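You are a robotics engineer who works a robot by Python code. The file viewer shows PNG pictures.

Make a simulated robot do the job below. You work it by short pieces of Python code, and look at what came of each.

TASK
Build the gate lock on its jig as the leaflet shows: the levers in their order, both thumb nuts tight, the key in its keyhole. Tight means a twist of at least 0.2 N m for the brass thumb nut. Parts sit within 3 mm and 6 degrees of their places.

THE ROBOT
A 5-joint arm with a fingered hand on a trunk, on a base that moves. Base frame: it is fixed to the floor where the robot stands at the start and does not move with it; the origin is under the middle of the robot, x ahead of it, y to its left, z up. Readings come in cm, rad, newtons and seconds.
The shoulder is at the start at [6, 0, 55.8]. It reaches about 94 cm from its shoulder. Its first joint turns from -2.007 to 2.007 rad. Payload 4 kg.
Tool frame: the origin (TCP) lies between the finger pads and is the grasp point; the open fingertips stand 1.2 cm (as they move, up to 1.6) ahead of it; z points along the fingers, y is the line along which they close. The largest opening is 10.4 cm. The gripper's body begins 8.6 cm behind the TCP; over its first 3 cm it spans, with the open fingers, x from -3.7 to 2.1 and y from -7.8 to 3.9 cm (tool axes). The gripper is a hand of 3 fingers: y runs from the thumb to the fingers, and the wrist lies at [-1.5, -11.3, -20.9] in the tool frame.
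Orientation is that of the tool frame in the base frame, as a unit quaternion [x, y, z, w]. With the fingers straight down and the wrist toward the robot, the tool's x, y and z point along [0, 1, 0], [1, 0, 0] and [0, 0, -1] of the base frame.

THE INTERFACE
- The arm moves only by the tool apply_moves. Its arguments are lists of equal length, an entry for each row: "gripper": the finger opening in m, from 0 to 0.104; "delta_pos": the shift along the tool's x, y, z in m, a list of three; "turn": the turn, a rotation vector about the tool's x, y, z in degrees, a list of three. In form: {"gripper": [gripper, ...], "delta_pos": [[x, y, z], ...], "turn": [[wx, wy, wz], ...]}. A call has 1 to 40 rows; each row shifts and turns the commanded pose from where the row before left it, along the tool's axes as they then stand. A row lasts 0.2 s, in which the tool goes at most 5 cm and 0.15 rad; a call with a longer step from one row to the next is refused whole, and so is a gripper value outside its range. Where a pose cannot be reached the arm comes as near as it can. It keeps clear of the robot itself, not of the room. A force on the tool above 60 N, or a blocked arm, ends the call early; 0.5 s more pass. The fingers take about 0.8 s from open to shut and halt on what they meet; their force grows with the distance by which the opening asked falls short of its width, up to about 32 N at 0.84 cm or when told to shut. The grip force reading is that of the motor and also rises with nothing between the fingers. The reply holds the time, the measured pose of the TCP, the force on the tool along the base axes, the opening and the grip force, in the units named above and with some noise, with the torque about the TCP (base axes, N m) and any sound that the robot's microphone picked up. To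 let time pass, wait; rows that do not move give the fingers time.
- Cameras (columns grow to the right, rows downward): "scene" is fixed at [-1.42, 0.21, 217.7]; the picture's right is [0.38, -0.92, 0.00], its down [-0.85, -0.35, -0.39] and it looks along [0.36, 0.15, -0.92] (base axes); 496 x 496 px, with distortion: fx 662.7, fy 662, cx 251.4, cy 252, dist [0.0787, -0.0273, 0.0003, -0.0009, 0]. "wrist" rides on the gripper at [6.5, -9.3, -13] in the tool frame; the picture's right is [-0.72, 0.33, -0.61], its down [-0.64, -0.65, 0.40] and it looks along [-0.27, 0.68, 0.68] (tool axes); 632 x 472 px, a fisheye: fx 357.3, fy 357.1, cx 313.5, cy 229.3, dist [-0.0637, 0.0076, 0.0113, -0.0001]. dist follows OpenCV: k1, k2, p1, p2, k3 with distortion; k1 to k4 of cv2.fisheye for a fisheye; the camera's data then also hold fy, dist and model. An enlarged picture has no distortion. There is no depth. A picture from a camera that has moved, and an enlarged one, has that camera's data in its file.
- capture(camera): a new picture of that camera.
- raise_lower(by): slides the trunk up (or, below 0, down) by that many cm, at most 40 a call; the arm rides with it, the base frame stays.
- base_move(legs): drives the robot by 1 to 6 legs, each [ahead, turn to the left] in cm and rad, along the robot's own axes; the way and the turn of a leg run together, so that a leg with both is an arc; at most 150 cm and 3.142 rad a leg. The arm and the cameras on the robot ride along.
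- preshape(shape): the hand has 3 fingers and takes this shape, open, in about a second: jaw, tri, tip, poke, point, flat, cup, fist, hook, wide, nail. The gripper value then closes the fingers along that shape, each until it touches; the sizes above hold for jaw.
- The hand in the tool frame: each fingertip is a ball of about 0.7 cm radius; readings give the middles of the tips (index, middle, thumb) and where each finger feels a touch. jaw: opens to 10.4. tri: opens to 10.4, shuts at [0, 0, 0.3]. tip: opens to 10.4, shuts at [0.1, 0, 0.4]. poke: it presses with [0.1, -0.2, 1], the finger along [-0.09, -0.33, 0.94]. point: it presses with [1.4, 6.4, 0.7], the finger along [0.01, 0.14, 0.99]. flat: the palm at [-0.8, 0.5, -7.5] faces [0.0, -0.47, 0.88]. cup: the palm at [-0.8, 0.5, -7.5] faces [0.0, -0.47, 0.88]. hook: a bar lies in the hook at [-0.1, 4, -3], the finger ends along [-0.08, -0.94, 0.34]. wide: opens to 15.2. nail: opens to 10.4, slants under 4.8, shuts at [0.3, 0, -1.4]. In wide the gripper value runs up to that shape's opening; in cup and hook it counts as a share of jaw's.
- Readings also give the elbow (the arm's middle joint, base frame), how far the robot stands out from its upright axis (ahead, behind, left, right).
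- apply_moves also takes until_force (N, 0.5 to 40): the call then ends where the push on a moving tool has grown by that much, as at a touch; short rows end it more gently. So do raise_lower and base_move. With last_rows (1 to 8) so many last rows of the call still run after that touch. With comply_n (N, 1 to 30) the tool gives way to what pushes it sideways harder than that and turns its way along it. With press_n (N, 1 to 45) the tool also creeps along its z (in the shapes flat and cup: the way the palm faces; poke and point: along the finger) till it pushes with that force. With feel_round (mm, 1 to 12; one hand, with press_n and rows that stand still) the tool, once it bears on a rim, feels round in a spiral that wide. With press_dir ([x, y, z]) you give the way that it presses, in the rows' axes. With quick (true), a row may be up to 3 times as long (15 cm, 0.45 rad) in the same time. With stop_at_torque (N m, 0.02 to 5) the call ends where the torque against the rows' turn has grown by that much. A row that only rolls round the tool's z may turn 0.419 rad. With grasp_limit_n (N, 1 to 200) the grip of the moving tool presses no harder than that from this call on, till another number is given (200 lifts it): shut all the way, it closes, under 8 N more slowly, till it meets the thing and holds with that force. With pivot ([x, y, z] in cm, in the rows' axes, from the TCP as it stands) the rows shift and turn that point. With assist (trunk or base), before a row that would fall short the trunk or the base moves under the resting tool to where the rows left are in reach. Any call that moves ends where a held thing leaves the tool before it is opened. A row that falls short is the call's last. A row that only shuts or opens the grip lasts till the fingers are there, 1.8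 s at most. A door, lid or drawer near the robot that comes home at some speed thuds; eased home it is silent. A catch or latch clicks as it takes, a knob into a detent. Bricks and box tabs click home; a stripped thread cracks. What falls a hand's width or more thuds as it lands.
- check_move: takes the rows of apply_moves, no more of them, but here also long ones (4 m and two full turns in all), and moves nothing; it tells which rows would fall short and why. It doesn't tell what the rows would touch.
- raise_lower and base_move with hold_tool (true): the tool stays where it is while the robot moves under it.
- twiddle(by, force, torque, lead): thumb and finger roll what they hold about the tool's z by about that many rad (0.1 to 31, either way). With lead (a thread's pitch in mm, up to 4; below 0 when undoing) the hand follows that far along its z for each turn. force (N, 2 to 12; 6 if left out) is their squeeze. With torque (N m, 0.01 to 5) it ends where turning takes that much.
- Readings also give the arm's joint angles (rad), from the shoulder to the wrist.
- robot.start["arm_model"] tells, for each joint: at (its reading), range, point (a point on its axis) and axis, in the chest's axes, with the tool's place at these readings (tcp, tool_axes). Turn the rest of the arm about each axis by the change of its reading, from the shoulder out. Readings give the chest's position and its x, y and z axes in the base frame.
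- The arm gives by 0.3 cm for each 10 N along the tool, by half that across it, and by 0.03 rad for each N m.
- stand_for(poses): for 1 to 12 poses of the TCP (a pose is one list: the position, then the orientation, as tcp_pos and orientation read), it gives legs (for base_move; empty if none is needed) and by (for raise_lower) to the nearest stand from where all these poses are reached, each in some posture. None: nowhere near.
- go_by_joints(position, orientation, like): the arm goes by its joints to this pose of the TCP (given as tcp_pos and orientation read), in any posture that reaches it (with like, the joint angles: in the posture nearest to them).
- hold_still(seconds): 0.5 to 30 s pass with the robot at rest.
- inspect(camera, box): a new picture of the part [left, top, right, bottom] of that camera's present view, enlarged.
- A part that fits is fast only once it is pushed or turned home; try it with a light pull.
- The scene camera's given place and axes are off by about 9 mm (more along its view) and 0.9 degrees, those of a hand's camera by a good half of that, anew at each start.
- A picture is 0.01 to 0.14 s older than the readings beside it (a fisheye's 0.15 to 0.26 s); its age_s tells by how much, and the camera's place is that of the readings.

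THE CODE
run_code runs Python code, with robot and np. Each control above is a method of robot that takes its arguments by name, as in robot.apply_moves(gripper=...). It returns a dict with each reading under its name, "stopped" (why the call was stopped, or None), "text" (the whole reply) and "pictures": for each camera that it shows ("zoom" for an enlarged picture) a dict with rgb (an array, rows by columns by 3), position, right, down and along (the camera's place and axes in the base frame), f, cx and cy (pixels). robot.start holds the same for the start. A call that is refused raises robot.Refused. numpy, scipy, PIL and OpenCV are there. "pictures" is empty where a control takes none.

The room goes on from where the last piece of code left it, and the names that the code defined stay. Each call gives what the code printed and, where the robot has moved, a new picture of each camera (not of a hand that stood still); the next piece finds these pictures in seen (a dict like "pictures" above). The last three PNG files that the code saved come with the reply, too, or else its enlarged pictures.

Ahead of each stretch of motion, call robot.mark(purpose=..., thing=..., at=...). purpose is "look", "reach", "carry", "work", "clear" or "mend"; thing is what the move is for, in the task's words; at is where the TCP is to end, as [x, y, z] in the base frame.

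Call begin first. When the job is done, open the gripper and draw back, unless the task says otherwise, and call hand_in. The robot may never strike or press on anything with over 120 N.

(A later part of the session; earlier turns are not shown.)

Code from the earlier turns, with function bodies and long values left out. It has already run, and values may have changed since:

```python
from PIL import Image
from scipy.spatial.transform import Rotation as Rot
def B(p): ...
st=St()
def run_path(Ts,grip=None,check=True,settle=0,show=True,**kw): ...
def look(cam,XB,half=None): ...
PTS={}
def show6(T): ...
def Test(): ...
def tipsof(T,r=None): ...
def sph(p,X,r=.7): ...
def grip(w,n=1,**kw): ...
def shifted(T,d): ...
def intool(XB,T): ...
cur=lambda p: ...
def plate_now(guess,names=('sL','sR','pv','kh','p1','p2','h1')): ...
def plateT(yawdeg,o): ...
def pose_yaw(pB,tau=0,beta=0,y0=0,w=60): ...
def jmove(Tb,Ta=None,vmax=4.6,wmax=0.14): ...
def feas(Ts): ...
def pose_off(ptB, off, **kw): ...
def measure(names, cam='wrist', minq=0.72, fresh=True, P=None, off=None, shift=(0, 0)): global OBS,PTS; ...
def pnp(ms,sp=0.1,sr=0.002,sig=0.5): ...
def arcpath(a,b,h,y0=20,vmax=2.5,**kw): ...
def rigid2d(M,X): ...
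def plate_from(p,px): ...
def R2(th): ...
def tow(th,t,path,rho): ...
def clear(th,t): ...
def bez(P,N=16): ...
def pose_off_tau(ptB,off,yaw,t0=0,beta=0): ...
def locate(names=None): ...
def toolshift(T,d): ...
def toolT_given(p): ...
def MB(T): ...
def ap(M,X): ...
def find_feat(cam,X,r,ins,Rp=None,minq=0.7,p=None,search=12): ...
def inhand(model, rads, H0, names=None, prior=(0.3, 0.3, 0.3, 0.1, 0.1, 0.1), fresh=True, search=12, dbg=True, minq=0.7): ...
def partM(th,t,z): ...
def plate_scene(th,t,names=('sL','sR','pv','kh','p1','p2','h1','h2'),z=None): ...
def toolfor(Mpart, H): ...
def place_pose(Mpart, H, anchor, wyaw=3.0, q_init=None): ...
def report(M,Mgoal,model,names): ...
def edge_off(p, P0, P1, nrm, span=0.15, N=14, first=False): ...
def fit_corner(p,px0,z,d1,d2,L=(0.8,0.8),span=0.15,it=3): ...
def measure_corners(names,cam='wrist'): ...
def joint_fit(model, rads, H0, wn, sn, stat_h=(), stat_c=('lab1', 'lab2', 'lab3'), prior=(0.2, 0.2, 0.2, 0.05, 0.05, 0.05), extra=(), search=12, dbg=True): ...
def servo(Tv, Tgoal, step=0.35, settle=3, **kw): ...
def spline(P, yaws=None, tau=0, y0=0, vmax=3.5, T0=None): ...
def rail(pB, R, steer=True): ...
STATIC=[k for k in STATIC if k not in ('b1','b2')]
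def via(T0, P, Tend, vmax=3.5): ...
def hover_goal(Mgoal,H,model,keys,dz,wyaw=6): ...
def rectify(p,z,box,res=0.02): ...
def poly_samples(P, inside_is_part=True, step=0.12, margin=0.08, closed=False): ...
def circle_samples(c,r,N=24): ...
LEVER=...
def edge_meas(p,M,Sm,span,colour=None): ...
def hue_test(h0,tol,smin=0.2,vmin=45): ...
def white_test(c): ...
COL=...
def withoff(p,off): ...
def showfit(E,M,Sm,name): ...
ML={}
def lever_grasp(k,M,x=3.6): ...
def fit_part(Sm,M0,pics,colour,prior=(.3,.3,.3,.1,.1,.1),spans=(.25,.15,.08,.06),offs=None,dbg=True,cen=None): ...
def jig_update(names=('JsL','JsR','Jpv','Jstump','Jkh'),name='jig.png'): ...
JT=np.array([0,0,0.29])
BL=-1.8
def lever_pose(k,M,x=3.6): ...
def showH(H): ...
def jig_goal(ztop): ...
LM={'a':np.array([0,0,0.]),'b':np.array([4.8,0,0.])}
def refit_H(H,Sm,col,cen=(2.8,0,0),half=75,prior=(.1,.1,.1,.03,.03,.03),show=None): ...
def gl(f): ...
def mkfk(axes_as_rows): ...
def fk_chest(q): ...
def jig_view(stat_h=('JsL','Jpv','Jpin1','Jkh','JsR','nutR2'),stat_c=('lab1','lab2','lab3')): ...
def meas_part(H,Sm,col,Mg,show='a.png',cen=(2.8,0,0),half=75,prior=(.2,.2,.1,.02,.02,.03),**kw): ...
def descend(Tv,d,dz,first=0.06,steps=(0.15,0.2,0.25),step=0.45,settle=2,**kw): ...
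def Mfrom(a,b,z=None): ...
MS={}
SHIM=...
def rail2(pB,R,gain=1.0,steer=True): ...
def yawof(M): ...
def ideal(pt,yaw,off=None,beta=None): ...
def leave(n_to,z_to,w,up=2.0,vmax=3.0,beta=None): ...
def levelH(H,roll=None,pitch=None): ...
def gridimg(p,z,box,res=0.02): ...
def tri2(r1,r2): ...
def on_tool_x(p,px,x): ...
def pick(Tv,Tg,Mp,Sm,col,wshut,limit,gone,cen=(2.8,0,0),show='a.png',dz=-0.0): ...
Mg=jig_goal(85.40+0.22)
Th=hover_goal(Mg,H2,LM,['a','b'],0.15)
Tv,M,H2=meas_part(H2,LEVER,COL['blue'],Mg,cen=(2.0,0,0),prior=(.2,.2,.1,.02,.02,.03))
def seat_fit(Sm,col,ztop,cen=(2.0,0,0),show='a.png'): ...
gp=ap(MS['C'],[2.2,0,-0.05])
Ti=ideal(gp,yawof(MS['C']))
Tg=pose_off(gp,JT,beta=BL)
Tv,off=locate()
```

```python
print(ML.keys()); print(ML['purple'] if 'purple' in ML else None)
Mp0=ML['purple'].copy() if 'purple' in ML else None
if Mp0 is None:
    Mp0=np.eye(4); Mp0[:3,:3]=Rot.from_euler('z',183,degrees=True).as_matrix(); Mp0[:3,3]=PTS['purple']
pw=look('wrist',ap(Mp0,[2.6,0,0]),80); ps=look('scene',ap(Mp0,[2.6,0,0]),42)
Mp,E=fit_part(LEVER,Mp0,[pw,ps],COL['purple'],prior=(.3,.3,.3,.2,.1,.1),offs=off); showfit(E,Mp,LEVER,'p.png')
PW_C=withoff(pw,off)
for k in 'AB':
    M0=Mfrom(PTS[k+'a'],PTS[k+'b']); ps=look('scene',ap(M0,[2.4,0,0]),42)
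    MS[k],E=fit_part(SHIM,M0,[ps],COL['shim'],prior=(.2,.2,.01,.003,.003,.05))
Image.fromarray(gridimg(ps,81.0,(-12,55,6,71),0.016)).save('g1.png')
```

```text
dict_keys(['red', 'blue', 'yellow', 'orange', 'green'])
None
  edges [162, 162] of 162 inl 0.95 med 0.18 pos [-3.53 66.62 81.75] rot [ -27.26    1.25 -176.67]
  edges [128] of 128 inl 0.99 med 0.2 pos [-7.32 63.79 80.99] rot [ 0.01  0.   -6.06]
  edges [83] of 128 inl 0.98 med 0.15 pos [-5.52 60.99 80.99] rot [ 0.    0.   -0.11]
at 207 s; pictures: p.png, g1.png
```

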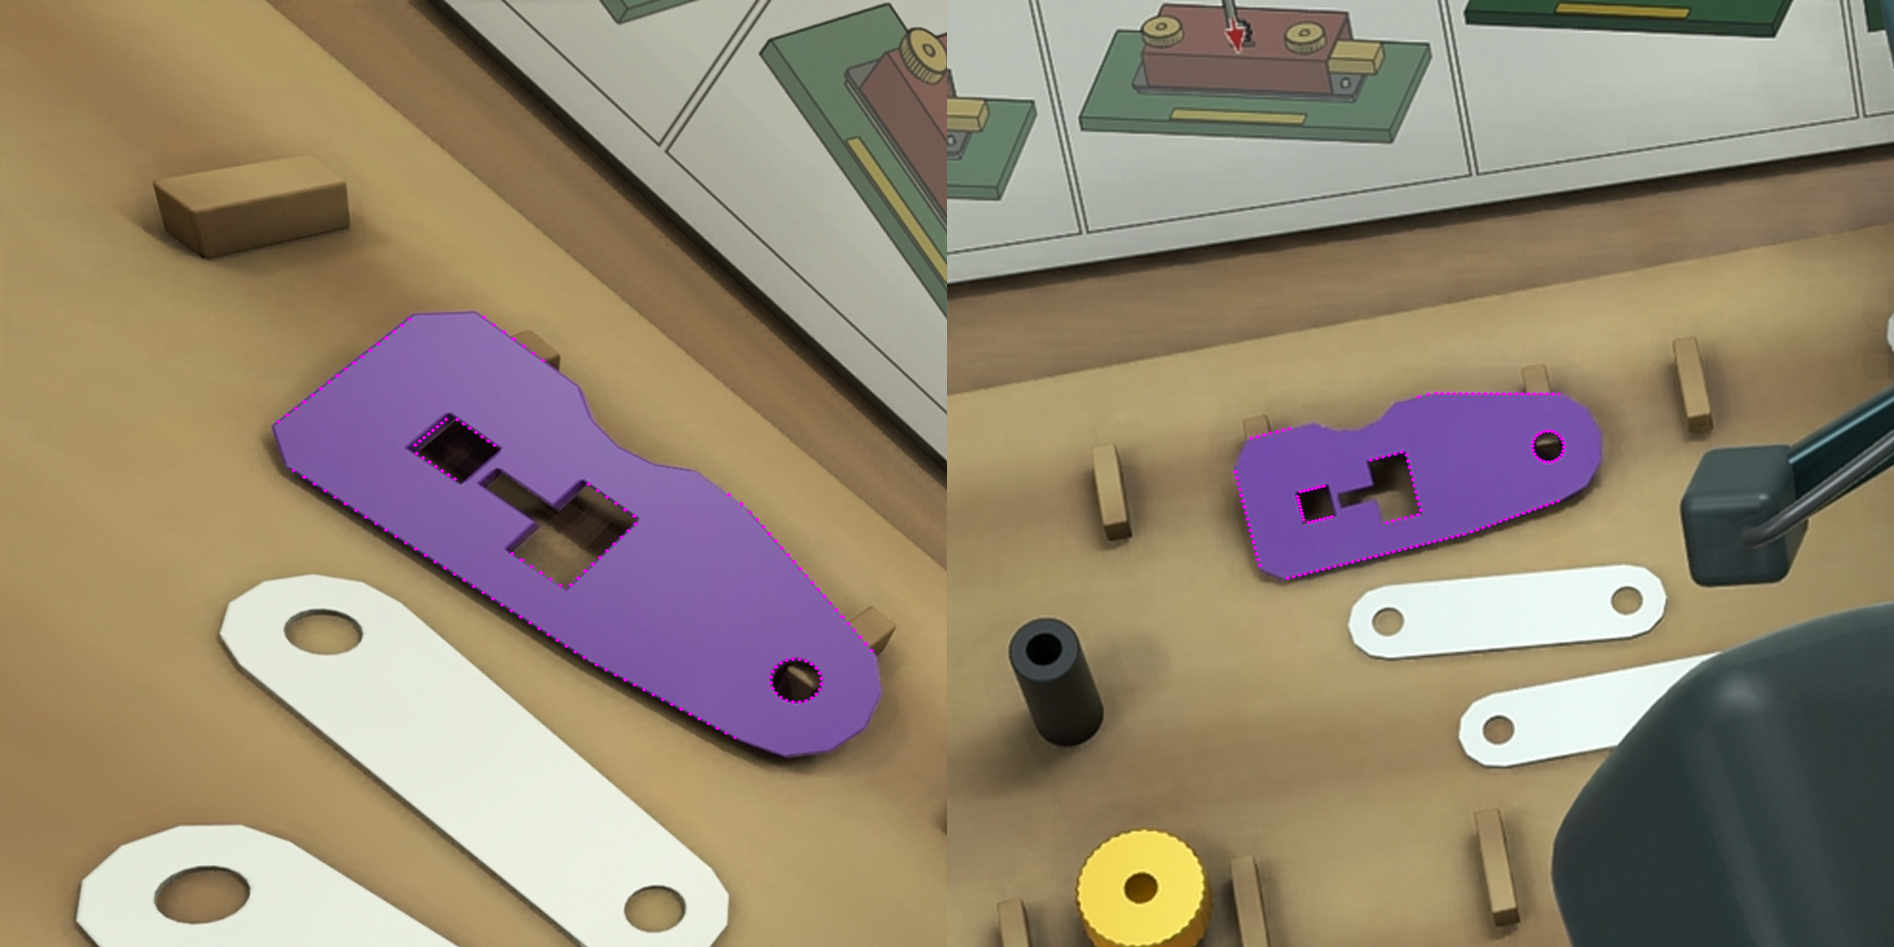

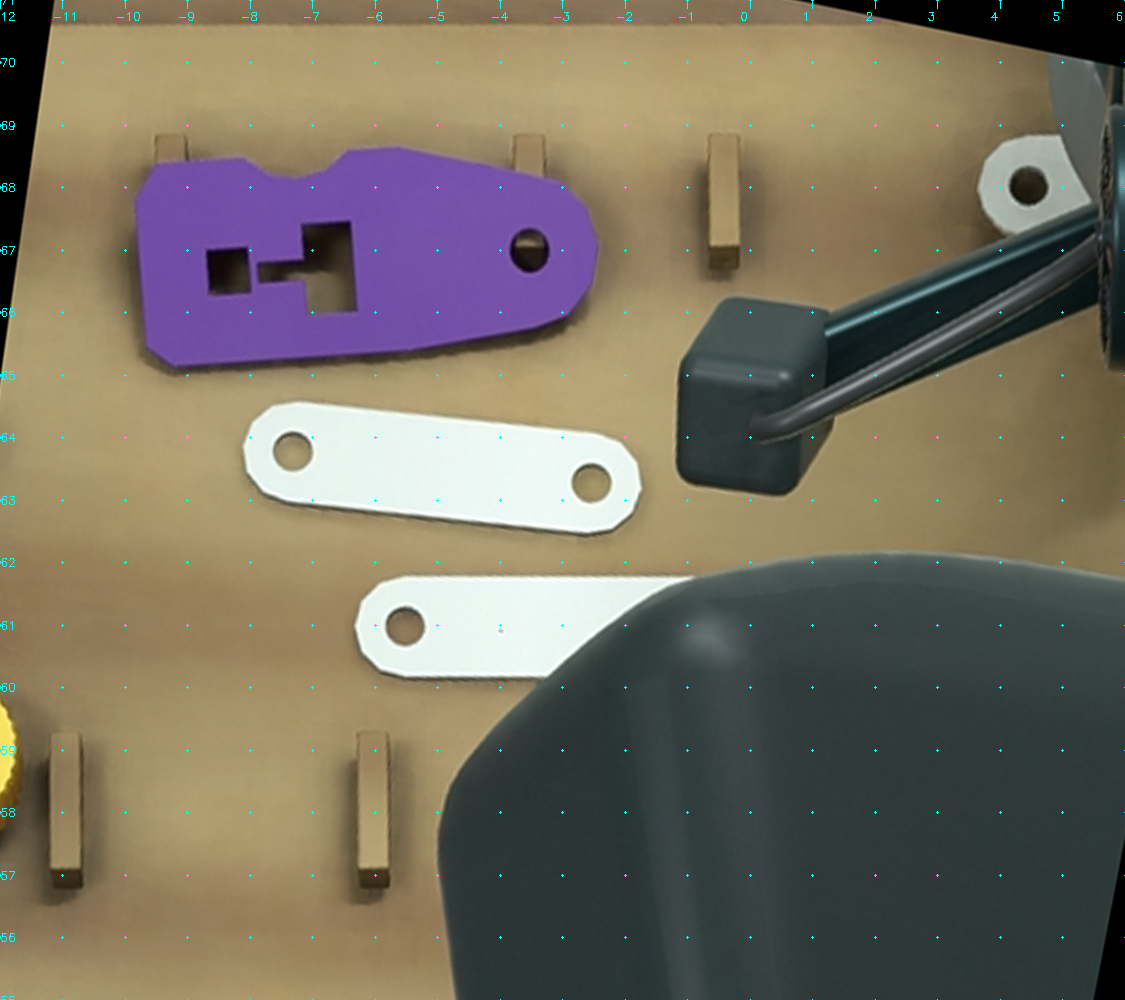

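```python
ML['purple']=Mp.copy()
if 'purple' in STATIC: STATIC.remove('purple')
Tv,off=locate()
H=pick(Tv,Tg,MS['C'],SHIM,COL['shim'],0.004,7,['Ca'],cen=(1.8,0,0),dz=-0.03)
if len([t for t in st.r['touch'] if t is not None])==3 and st.r['grip_width']>0.9:
    Mg=jig_goal(85.40+0.13); Td=toolfor(Mg,H)
    robot.mark(purpose='carry',thing='shim',at=Td[:3,3].tolist())
    Ta=Test(); p=B(Ta[:3,3]); Te=pose_yaw(np.array([p[0],p[1]-1.0,87.5]),tau=0,beta=BL)
    r=run_path(via(Ta,[p+[0,0,1.0]],Te,vmax=1.6),settle=0)
    H1=refit_H(H,SHIM,COL['shim'],cen=(1.8,0,0),prior=(.15,.15,.03,.01,.01,.06),show='b.png')
```

```text
loc 5 res 0.46 vision [ 6.5  67.65 83.45  1.   -0.16 -1.72] est [ 6.68 67.63 83.43  0.88 -0.18 -1.76]
t 208.2 tcpB [ 6.62 67.64 82.23] ytb [ 0.38 -0.02 -1.69] F [-0.39 -0.22  0.9 ] w 2.59 gf 0.0 base [2.97 5.19] -0.46 stop stopped in row 3: the force on the tool changed by as much as was asked; the commanded pose now lies on the row's line, as far along as the tool got
    fingertips: [[0.63, 2.02, 0.35], [-1.04, 1.97, 0.4], [-0.01, -2.09, 0.34]] | touch: [-, -, [0.27, -2.41, 1.29]] | joints allow a turn about the tool's z of: [0.0, 0.0] | stopped in row 3: the force on the tool changed by as much as was asked; the commanded pose now lies on the row's line, as far along as the tool got
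t 209.4 tcpB [ 6.61 67.65 82.19] ytb [ 0.38  0.03 -1.79] F [-0.08  0.06  0.  ] w 1.47 gf 7.2 base [2.96 5.2 ] -0.45 stop None
    mean force: [0.27, 0.17, 1.01] | fingertips: [[0.61, 1.14, 0.38], [-1.11, 1.37, 0.41], [0.02, -1.5, 0.19]] | touch: [[0.63, 0.68, 0.37], [-1.14, 0.7, 0.42], [0.05, -0.88, 0.31]] | joints allow a turn about the tool's z of: [0.0, 0.0]
  loc 4 res 0.39 vision [ 6.6  67.68 82.11  0.58  0.14 -1.83] est [ 6.72 67.64 82.16  0.45  0.07 -1.76]
  edges [65] of 128 inl 0.83 med 0.2 pos [ 4.46 67.5  81.79] rot [0.14 0.02 2.65]
  H [ 2.14 -0.16  0.32] [-1.7  -0.05  2.07]
t 210.9 tcpB [ 6.83 66.6  87.38] ytb [ 0.38  0.03 -1.79] F [ 0.33 -0.59  0.  ] w 1.46 gf 7.1 base [2.96 5.2 ] -0.45 stop None
    fingertips: [[0.61, 1.14, 0.38], [-1.13, 1.3, 0.25], [0.02, -1.5, 0.19]] | touch: [[0.53, 0.7, 0.42], [-1.07, 0.73, 0.27], [-0.01, -0.88, 0.35]] | joints allow a turn about the tool's z of: [0.0, 0.0]
  edges [62] of 128 inl 0.82 med 0.56 pos [ 4.53 66.42 86.96] rot [-0.19 -0.05  0.65]
  H [ 2.12 -0.07  0.32] [-1.93 -0.12  0.16]
at 211 s; pictures: scene, wrist, a.png, b.png
```

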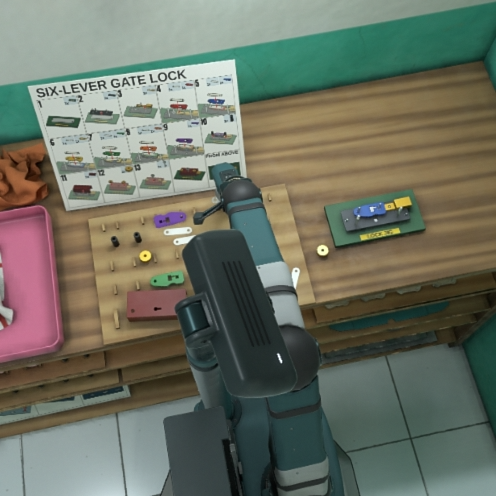

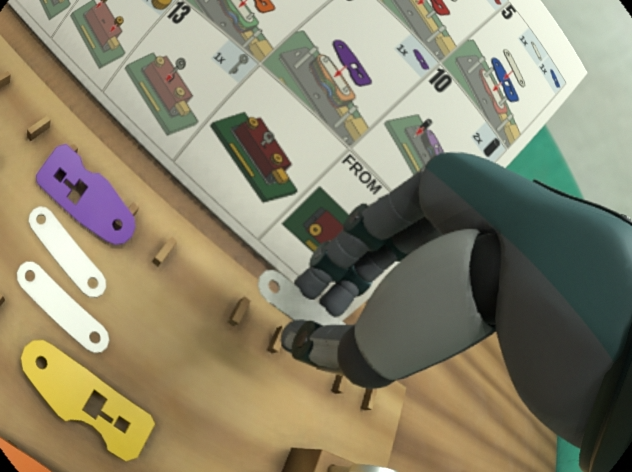

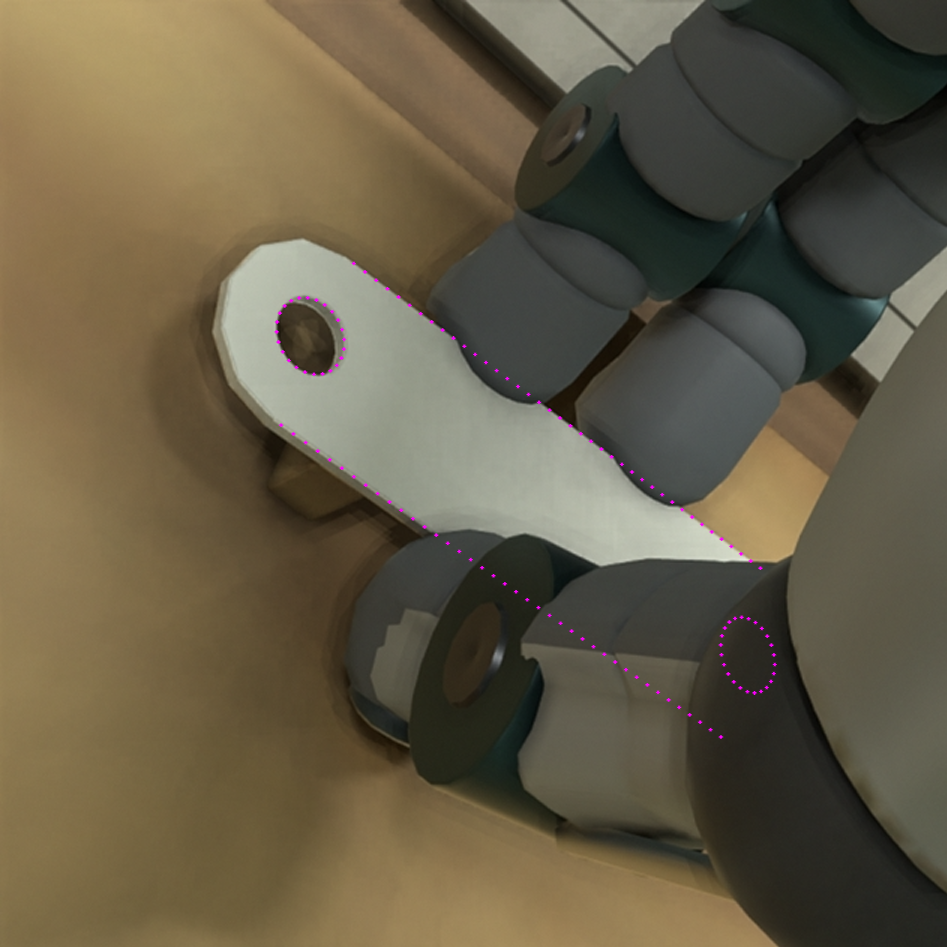

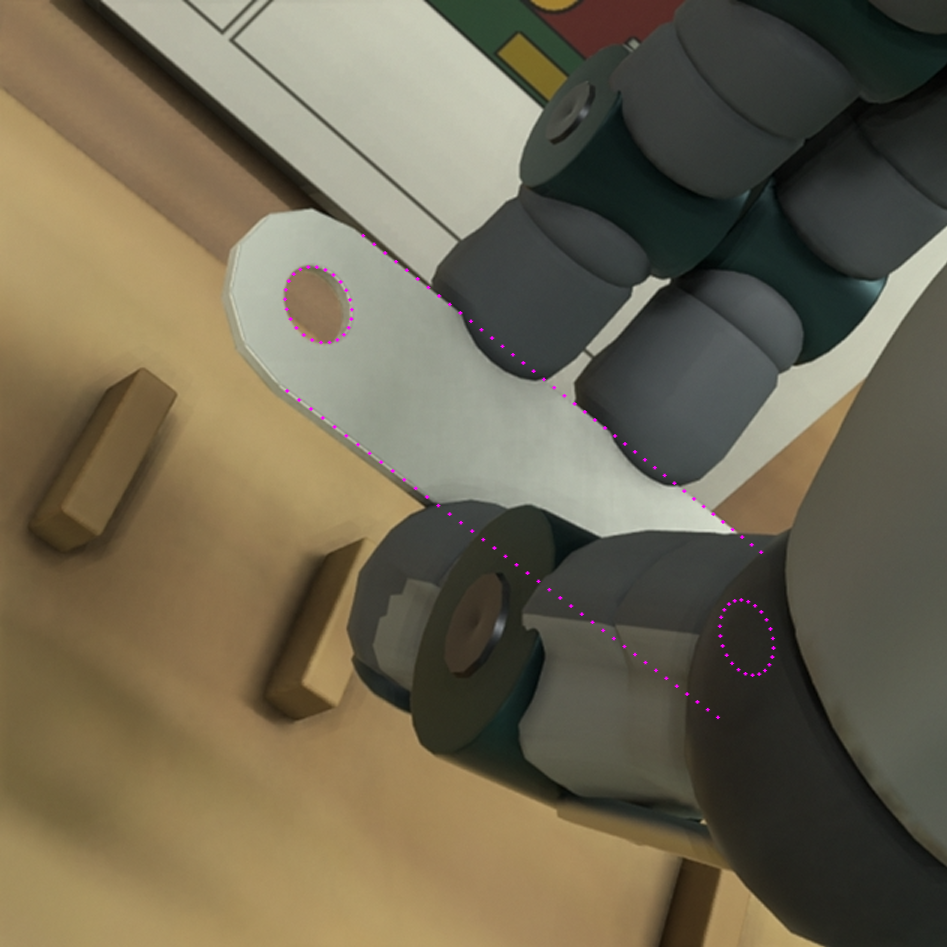

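```python
H=H1.copy(); Td=toolfor(Mg,H)
r=rail2(B(Td[:3,3]),Td[:3,:3])
H=refit_H(H,SHIM,COL['shim'],cen=(1.8,0,0),prior=(.1,.1,.03,.01,.01,.05))
Th=hover_goal(Mg,H,LM,['a','b'],0.36); print(show6(Th))
Ta=Test(); e=B(Th[:3,3])
r=run_path(via(Ta,[e+[0,0.7,0.8]],Th,vmax=2.2),settle=3)
Tv,M,H2=meas_part(H,SHIM,COL['shim'],Mg,cen=(1.8,0,0),prior=(.2,.2,.1,.02,.02,.03))
```

```text
rail 30.57 0.011 (np.float64(30.57), np.float64(30.97))
t 213.2 tcpB [36.84 66.65 87.43] ytb [ 1.41  0.02 -1.79] F [1.2  0.51 0.  ] w 1.46 gf 7.0 base [33.93  5.22] 0.42 stop None
    fingertips: [[0.47, 1.13, 0.45], [-1.13, 1.3, 0.25], [0.02, -1.5, 0.19]] | touch: [[0.53, 0.74, 0.43], [-1.08, 0.73, 0.24], [0.03, -0.93, 0.31]]
  edges [61] of 128 inl 0.97 med 0.19 pos [34.78 66.43 87.06] rot [0.02 0.02 2.52]
  H [ 2.1  -0.13  0.32] [-1.81 -0.06  1.17]
[37.84 59.08 86.26 -1.03  1.2  -1.77]
t 215.0 tcpB [37.84 59.05 86.29] ytb [-1.02  1.12 -1.61] F [-0.   -0.36 -0.3 ] w 1.46 gf 7.0 base [33.9   5.21] 0.39 stop None
    mean force: [0.09, 0.32, -0.03] | fingertips: [[0.47, 1.13, 0.45], [-1.13, 1.3, 0.25], [0.02, -1.5, 0.19]] | touch: [[0.46, 0.74, 0.43], [-1.07, 0.72, 0.28], [0.02, -0.88, 0.38]] | joints allow a turn about the tool's z of: [0.0, 0.0]
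  jig ['lab1', 'lab2', 'JsL', 'Jpin1', 'Jkh', 'JsR', 'nutR2'] res 0.65 vision [37.87 59.18 86.2  -1.    1.24 -1.64] est [37.87 59.08 86.28 -0.99  1.18 -1.69]
  edges [61, 53] of 128 inl 0.96 med 0.16 pos [35.74 59.04 86.  ] rot [-0.43  1.34  0.33]
  part rot [-0.43  1.34  0.33] goal yaw 0.16 {'a': [0.005, 0.048, 0.472], 'b': [0.003, 0.063, 0.36]}
  H [ 2.13 -0.18  0.24] [-2.1   0.14  1.28]
at 215 s; pictures: scene, wrist, a.png
```

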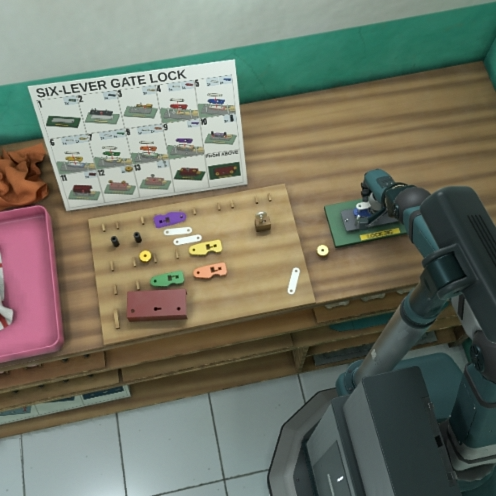

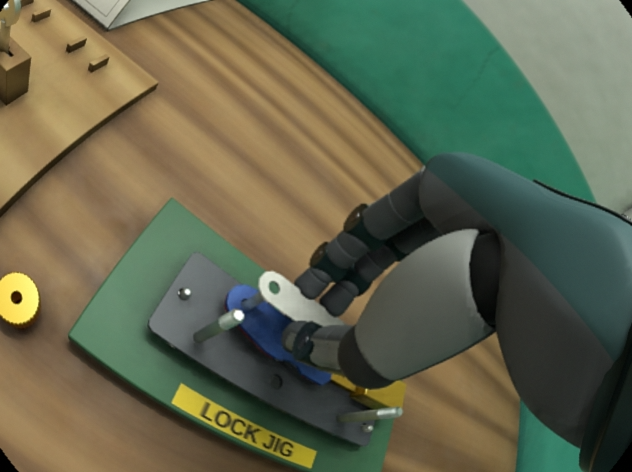

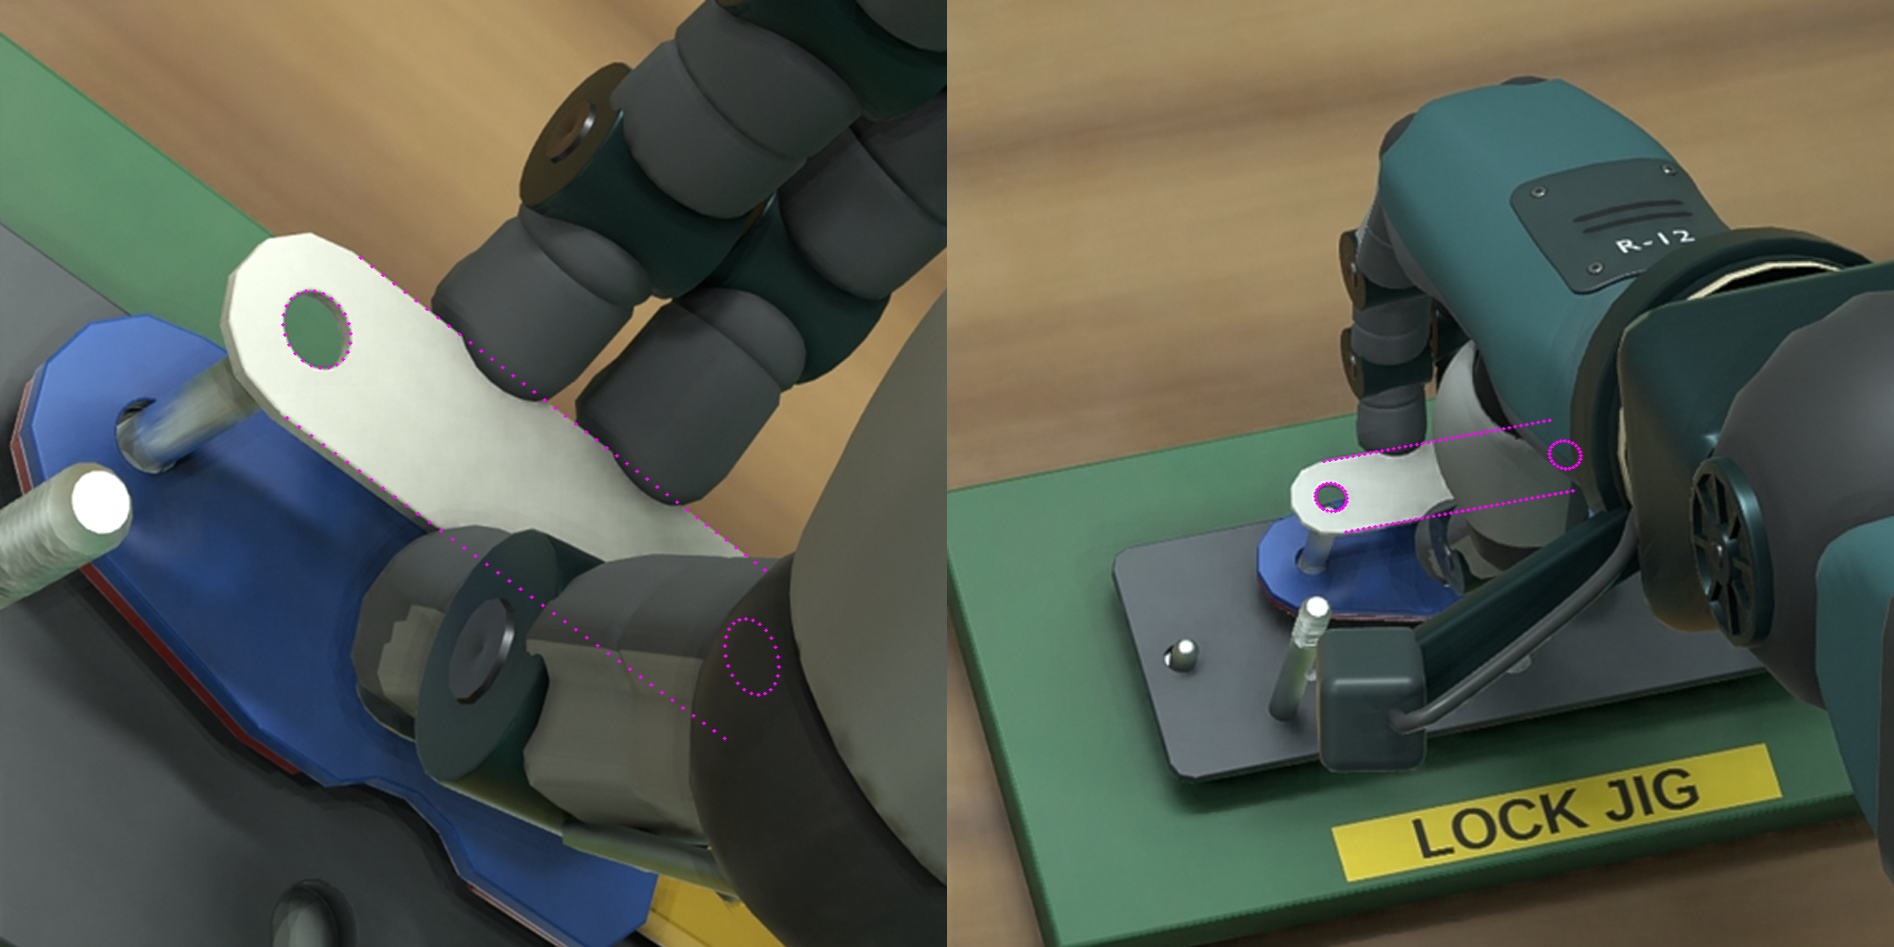

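```python
r=descend(Tv,[0.0,-0.055],1.45,first=0.2,until_force=2.5)
Tv,M=seat_fit(SHIM,COL['shim'],84.5,cen=(1.8,0,0))
```

```text
t 216.8 tcpB [37.82 58.89 84.94] ytb [-1.02  1.12 -1.61] F [-0.41 -1.3  -0.1 ] w 1.46 gf 7.2 base [33.9   5.21] 0.39 stop None
    mean force: [-0.01, -0.25, -0.3] | fingertips: [[0.53, 1.12, 0.38], [-1.13, 1.3, 0.25], [0.02, -1.5, 0.19]] | touch: [[0.51, 0.65, 0.45], [-1.09, 0.73, 0.3], [0.05, -0.95, 0.25]] | joints allow a turn about the tool's z of: [0.0, 0.0]
  jig ['lab1', 'lab2', 'Jkh', 'JsR', 'nutR2'] res 0.83 vision [37.85 59.14 84.81 -0.97  1.24 -1.67] est [37.83 58.99 84.87 -0.99  1.18 -1.63]
  part rot [-0.36  0.14 -0.47] goal yaw 0.16 {'a': [-0.005, 0.027, 84.567], 'b': [-0.005, -0.026, 84.555]}
at 217 s; pictures: scene, wrist, a.png
```

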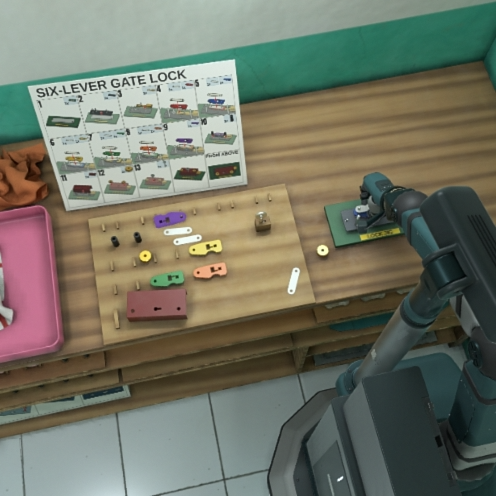

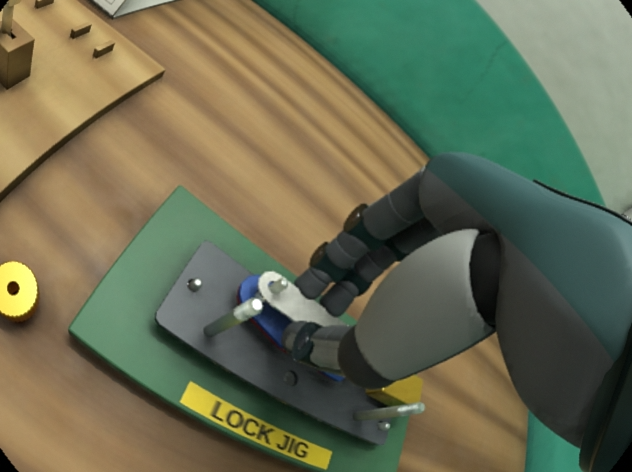

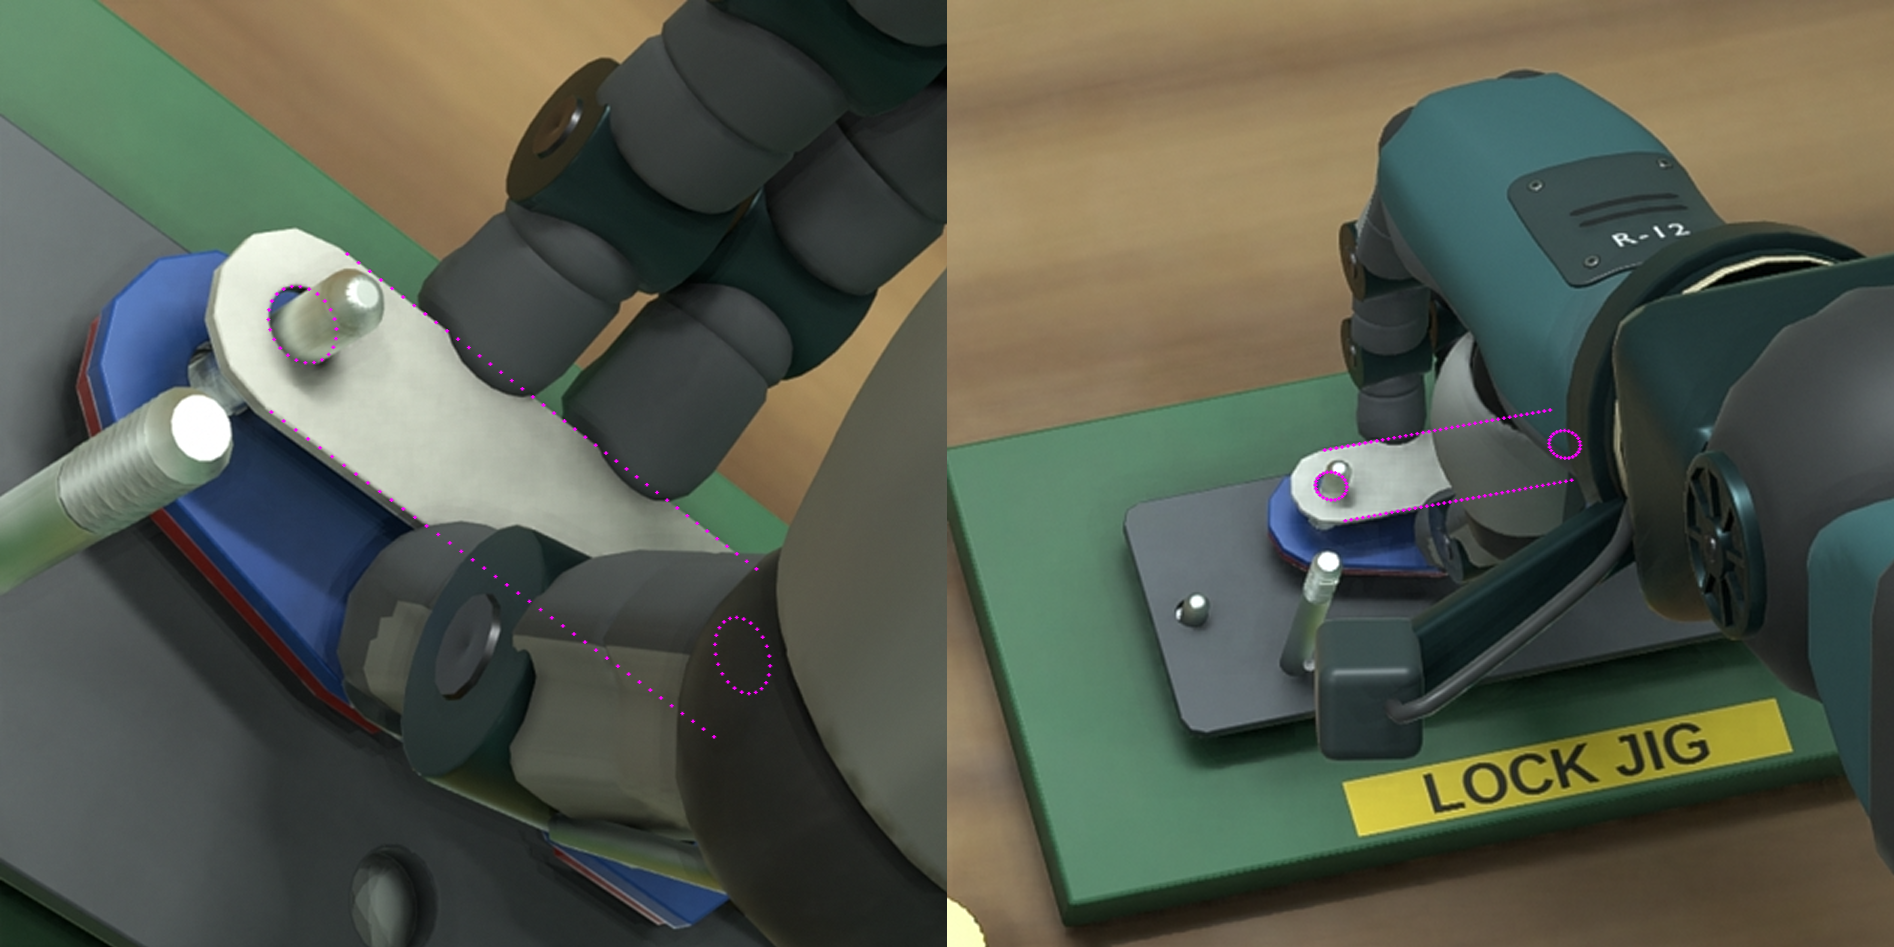

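```python
robot.mark(purpose='clear',thing='shim',at=(st.r['tcp_pos']+np.array([0,0,5.])).tolist())
r=grip(0.022)
gp=lever_grasp('yellow',ML['yellow'],3.6); Ti=ideal(gp,yawof(ML['yellow']))
r=leave(B(Ti[:3,3])[1],90.8,0.029,up=3.0)
robot.mark(purpose='reach',thing='yellow lever',at=Ti[:3,3].tolist())
r=rail2(B(Ti[:3,3]),Ti[:3,:3])
Tg=pose_off(gp,JT,beta=BL); print(show6(Tg))
r=run_path(via(Test(),[],shifted(Tg,[0,0,1.5]),vmax=2.6),settle=2)
Tv,off=locate()
jig_update()
```

```text
t 218.0 tcpB [37.81 58.9  84.95] ytb [-1.02  1.12 -1.61] F [0.   0.36 0.7 ] w 2.35 gf 0.0 base [33.9   5.21] 0.39 stop None
    mean force: [0.26, -0.31, -0.03] | fingertips: [[0.63, 1.79, 0.36], [-1.15, 1.76, 0.24], [-0.11, -1.9, 0.18]] | joints allow a turn about the tool's z of: [0.0, 0.0]
t 219.1 tcpB [37.88 58.26 90.69] ytb [ 0.38  0.14 -2.  ] F [0.4  0.58 0.2 ] w 3.15 gf 0.0 base [33.89  5.24] 0.39 stop None
    fingertips: [[0.54, 2.3, 0.44], [-1.1, 2.23, 0.29], [-0.02, -2.22, 0.3]] | joints allow a turn about the tool's z of: [0.0, 0.0]
  rail -36.84 -0.011 (np.float64(-36.84), np.float64(-36.13))
t 221.4 tcpB [ 2.37 58.02 90.64] ytb [-0.39  0.1  -1.89] F [-0.38  0.5  -0.7 ] w 3.15 gf 0.1 base [-2.23  4.99] -0.2 stop None
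    fingertips: [[0.54, 2.3, 0.44], [-1.1, 2.23, 0.29], [-0.02, -2.22, 0.3]]
[ 1.44 58.08 82.05  0.88 -0.   -1.8 ]
t 222.5 tcpB [ 1.39 58.17 83.57] ytb [ 0.89  0.02 -1.79] F [-0.12 -0.53 -0.4 ] w 3.15 gf 0.1 base [-2.25  4.98] -0.15 stop None
    mean force: [0.08, -0.13, -0.48] | fingertips: [[0.54, 2.3, 0.44], [-1.1, 2.23, 0.29], [-0.02, -2.22, 0.3]] | joints allow a turn about the tool's z of: [0.0, 0.0]
  loc 9 res 0.73 vision [ 1.27 58.17 83.62  1.05  0.06 -1.86] est [ 1.29 58.15 83.61  0.98  0.07 -1.82]
   JsL [34.59 56.38 86.93] moved [0. 0.]
   JsR [44.21 56.43 86.93] moved [0. 0.]
   Jpv [35.76 59.   85.38] moved [-0.  0.]
   Jstump [40.51 59.01 85.4 ] moved [ 0. -0.]
   Jkh [39.39 56.6  82.32] moved [-0.  0.]
at 223 s; pictures: scene, wrist, jig.png
```

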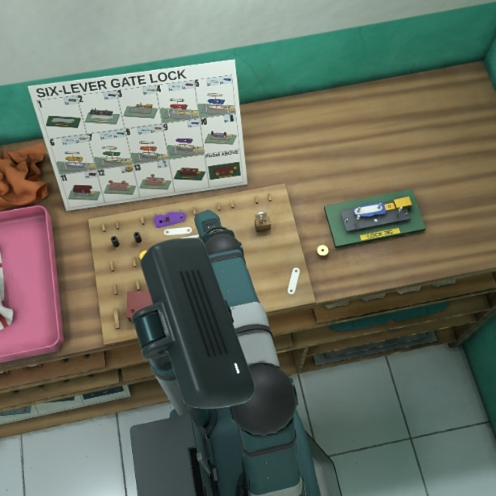

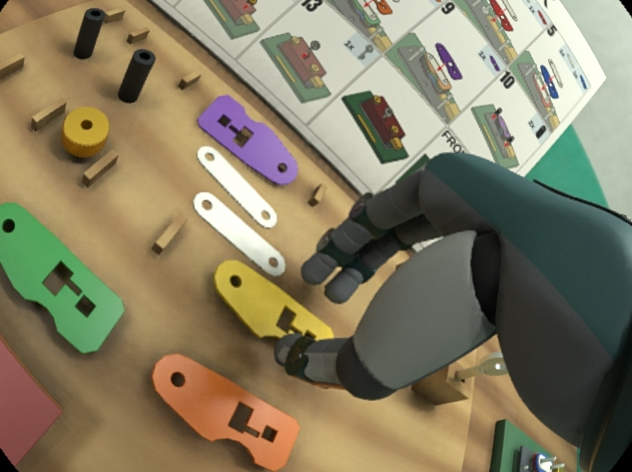

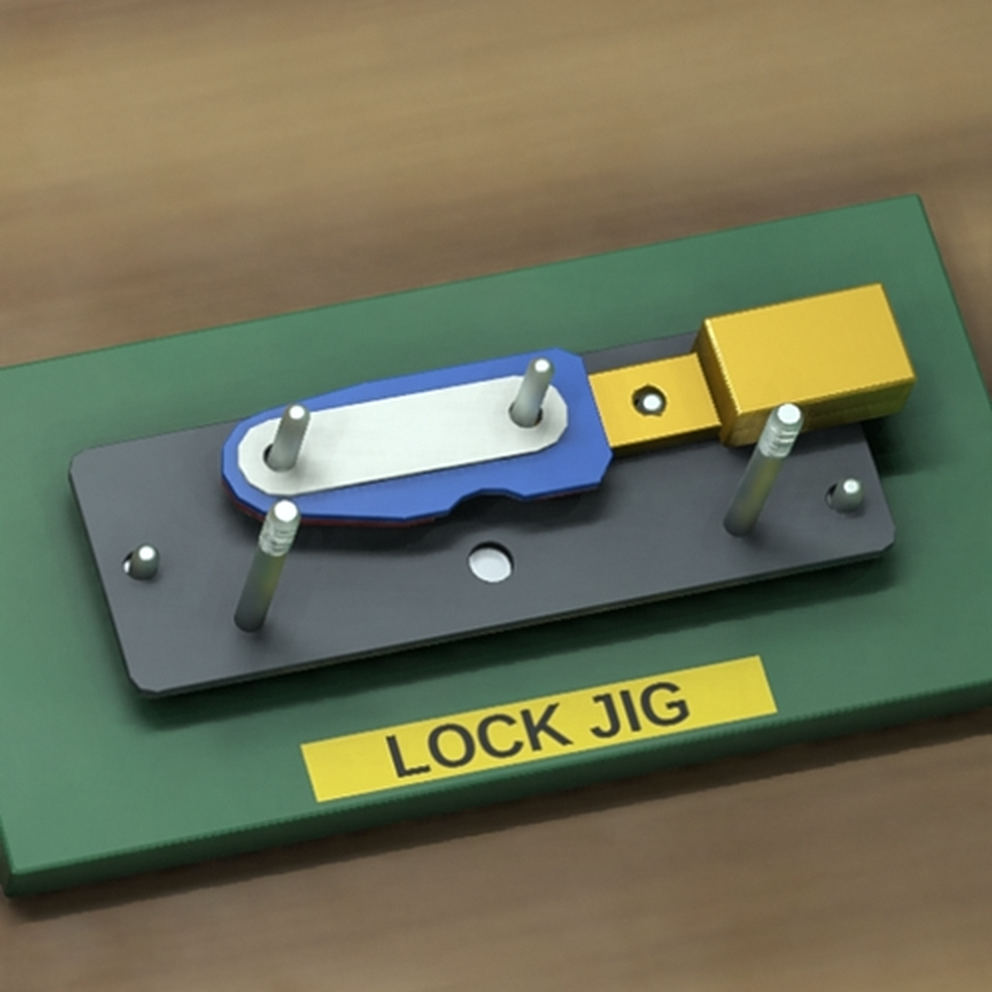

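```python
def held(minw): return len([t for t in st.r['touch'] if t is not None])==3 and st.r['grip_width']>minw
H=pick(Tv,Tg,ML['yellow'],LEVER,COL['yellow'],0.010,9,['yellow'])
if held(1.5):
    Mg=jig_goal(85.40+0.22); Td=toolfor(Mg,H)
    robot.mark(purpose='carry',thing='yellow lever',at=Td[:3,3].tolist())
    Ta=Test(); p=B(Ta[:3,3]); Te=pose_yaw(np.array([p[0],59.0,90.8]),tau=0,beta=BL)
    r=run_path(via(Ta,[p+[0,0,1.0],p+[0,0.1,3.5]],Te,vmax=1.9),settle=0)
    H1=refit_H(H,LEVER,COL['yellow'],prior=(.1,.1,.03,.01,.01,.05),show='b.png')
```

```text
t 224.1 tcpB [ 1.48 57.96 82.15] ytb [ 0.89 -0.03 -1.69] F [-0.76 -0.57  3.  ] w 2.94 gf 0.1 base [-2.25  4.97] -0.16 stop stopped in row 4: the force on the tool changed by as much as was asked; the commanded pose now lies on the row's line, as far along as the tool got
    fingertips: [[0.54, 2.3, 0.44], [-1.1, 2.23, 0.29], [-0.03, -2.22, 0.33]] | touch: [-, -, [0.38, -2.52, 1.22]] | joints allow a turn about the tool's z of: [0.0, 0.0] | stopped in row 4: the force on the tool changed by as much as was asked; the commanded pose now lies on the row's line, as far along as the tool got
t 225.2 tcpB [ 1.49 57.94 82.14] ytb [ 0.89 -0.03 -1.69] F [0.78 0.07 2.6 ] w 1.74 gf 9.0 base [-2.24  4.97] -0.16 stop None
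    mean force: [-0.36, -0.57, 2.77] | fingertips: [[0.59, 1.5, 0.42], [-1.1, 1.53, 0.36], [0.02, -1.8, 0.4]] | touch: [[0.57, 0.99, 0.43], [-1.14, 0.99, 0.37], [0.09, -1.42, 0.52]] | joints allow a turn about the tool's z of: [0.0, 0.0]
  loc 7 res 0.59 vision [ 1.41 57.93 82.17  0.94 -0.03 -1.74] est [ 1.5  57.97 82.12  0.83 -0.   -1.72]
  edges [112] of 162 inl 0.97 med 0.16 pos [-2.19 57.61 81.88] rot [-0.22  0.05  0.87]
  H [ 3.61 -0.27  0.29] [-1.96  0.08 -0.07]
t 226.8 tcpB [ 1.48 58.94 90.88] ytb [ 0.9  -0.08 -1.85] F [ 0.42  0.08 -0.4 ] w 1.69 gf 9.3 base [-2.25  4.98] -0.16 stop None
    fingertips: [[0.65, 1.34, 0.37], [-1.1, 1.53, 0.36], [0.02, -1.8, 0.4]] | touch: [[0.64, 0.93, 0.45], [-1.03, 0.97, 0.43], [-0.01, -1.33, 0.31]] | joints allow a turn about the tool's z of: [0.0, 0.0]
  edges [109] of 162 inl 0.79 med 0.29 pos [-2.03 58.63 90.39] rot [-0.82  0.2   0.92]
  H [ 3.61 -0.3   0.29] [-2.62  0.29 -0.07]
at 227 s; pictures: scene, wrist, a.png, b.png
```

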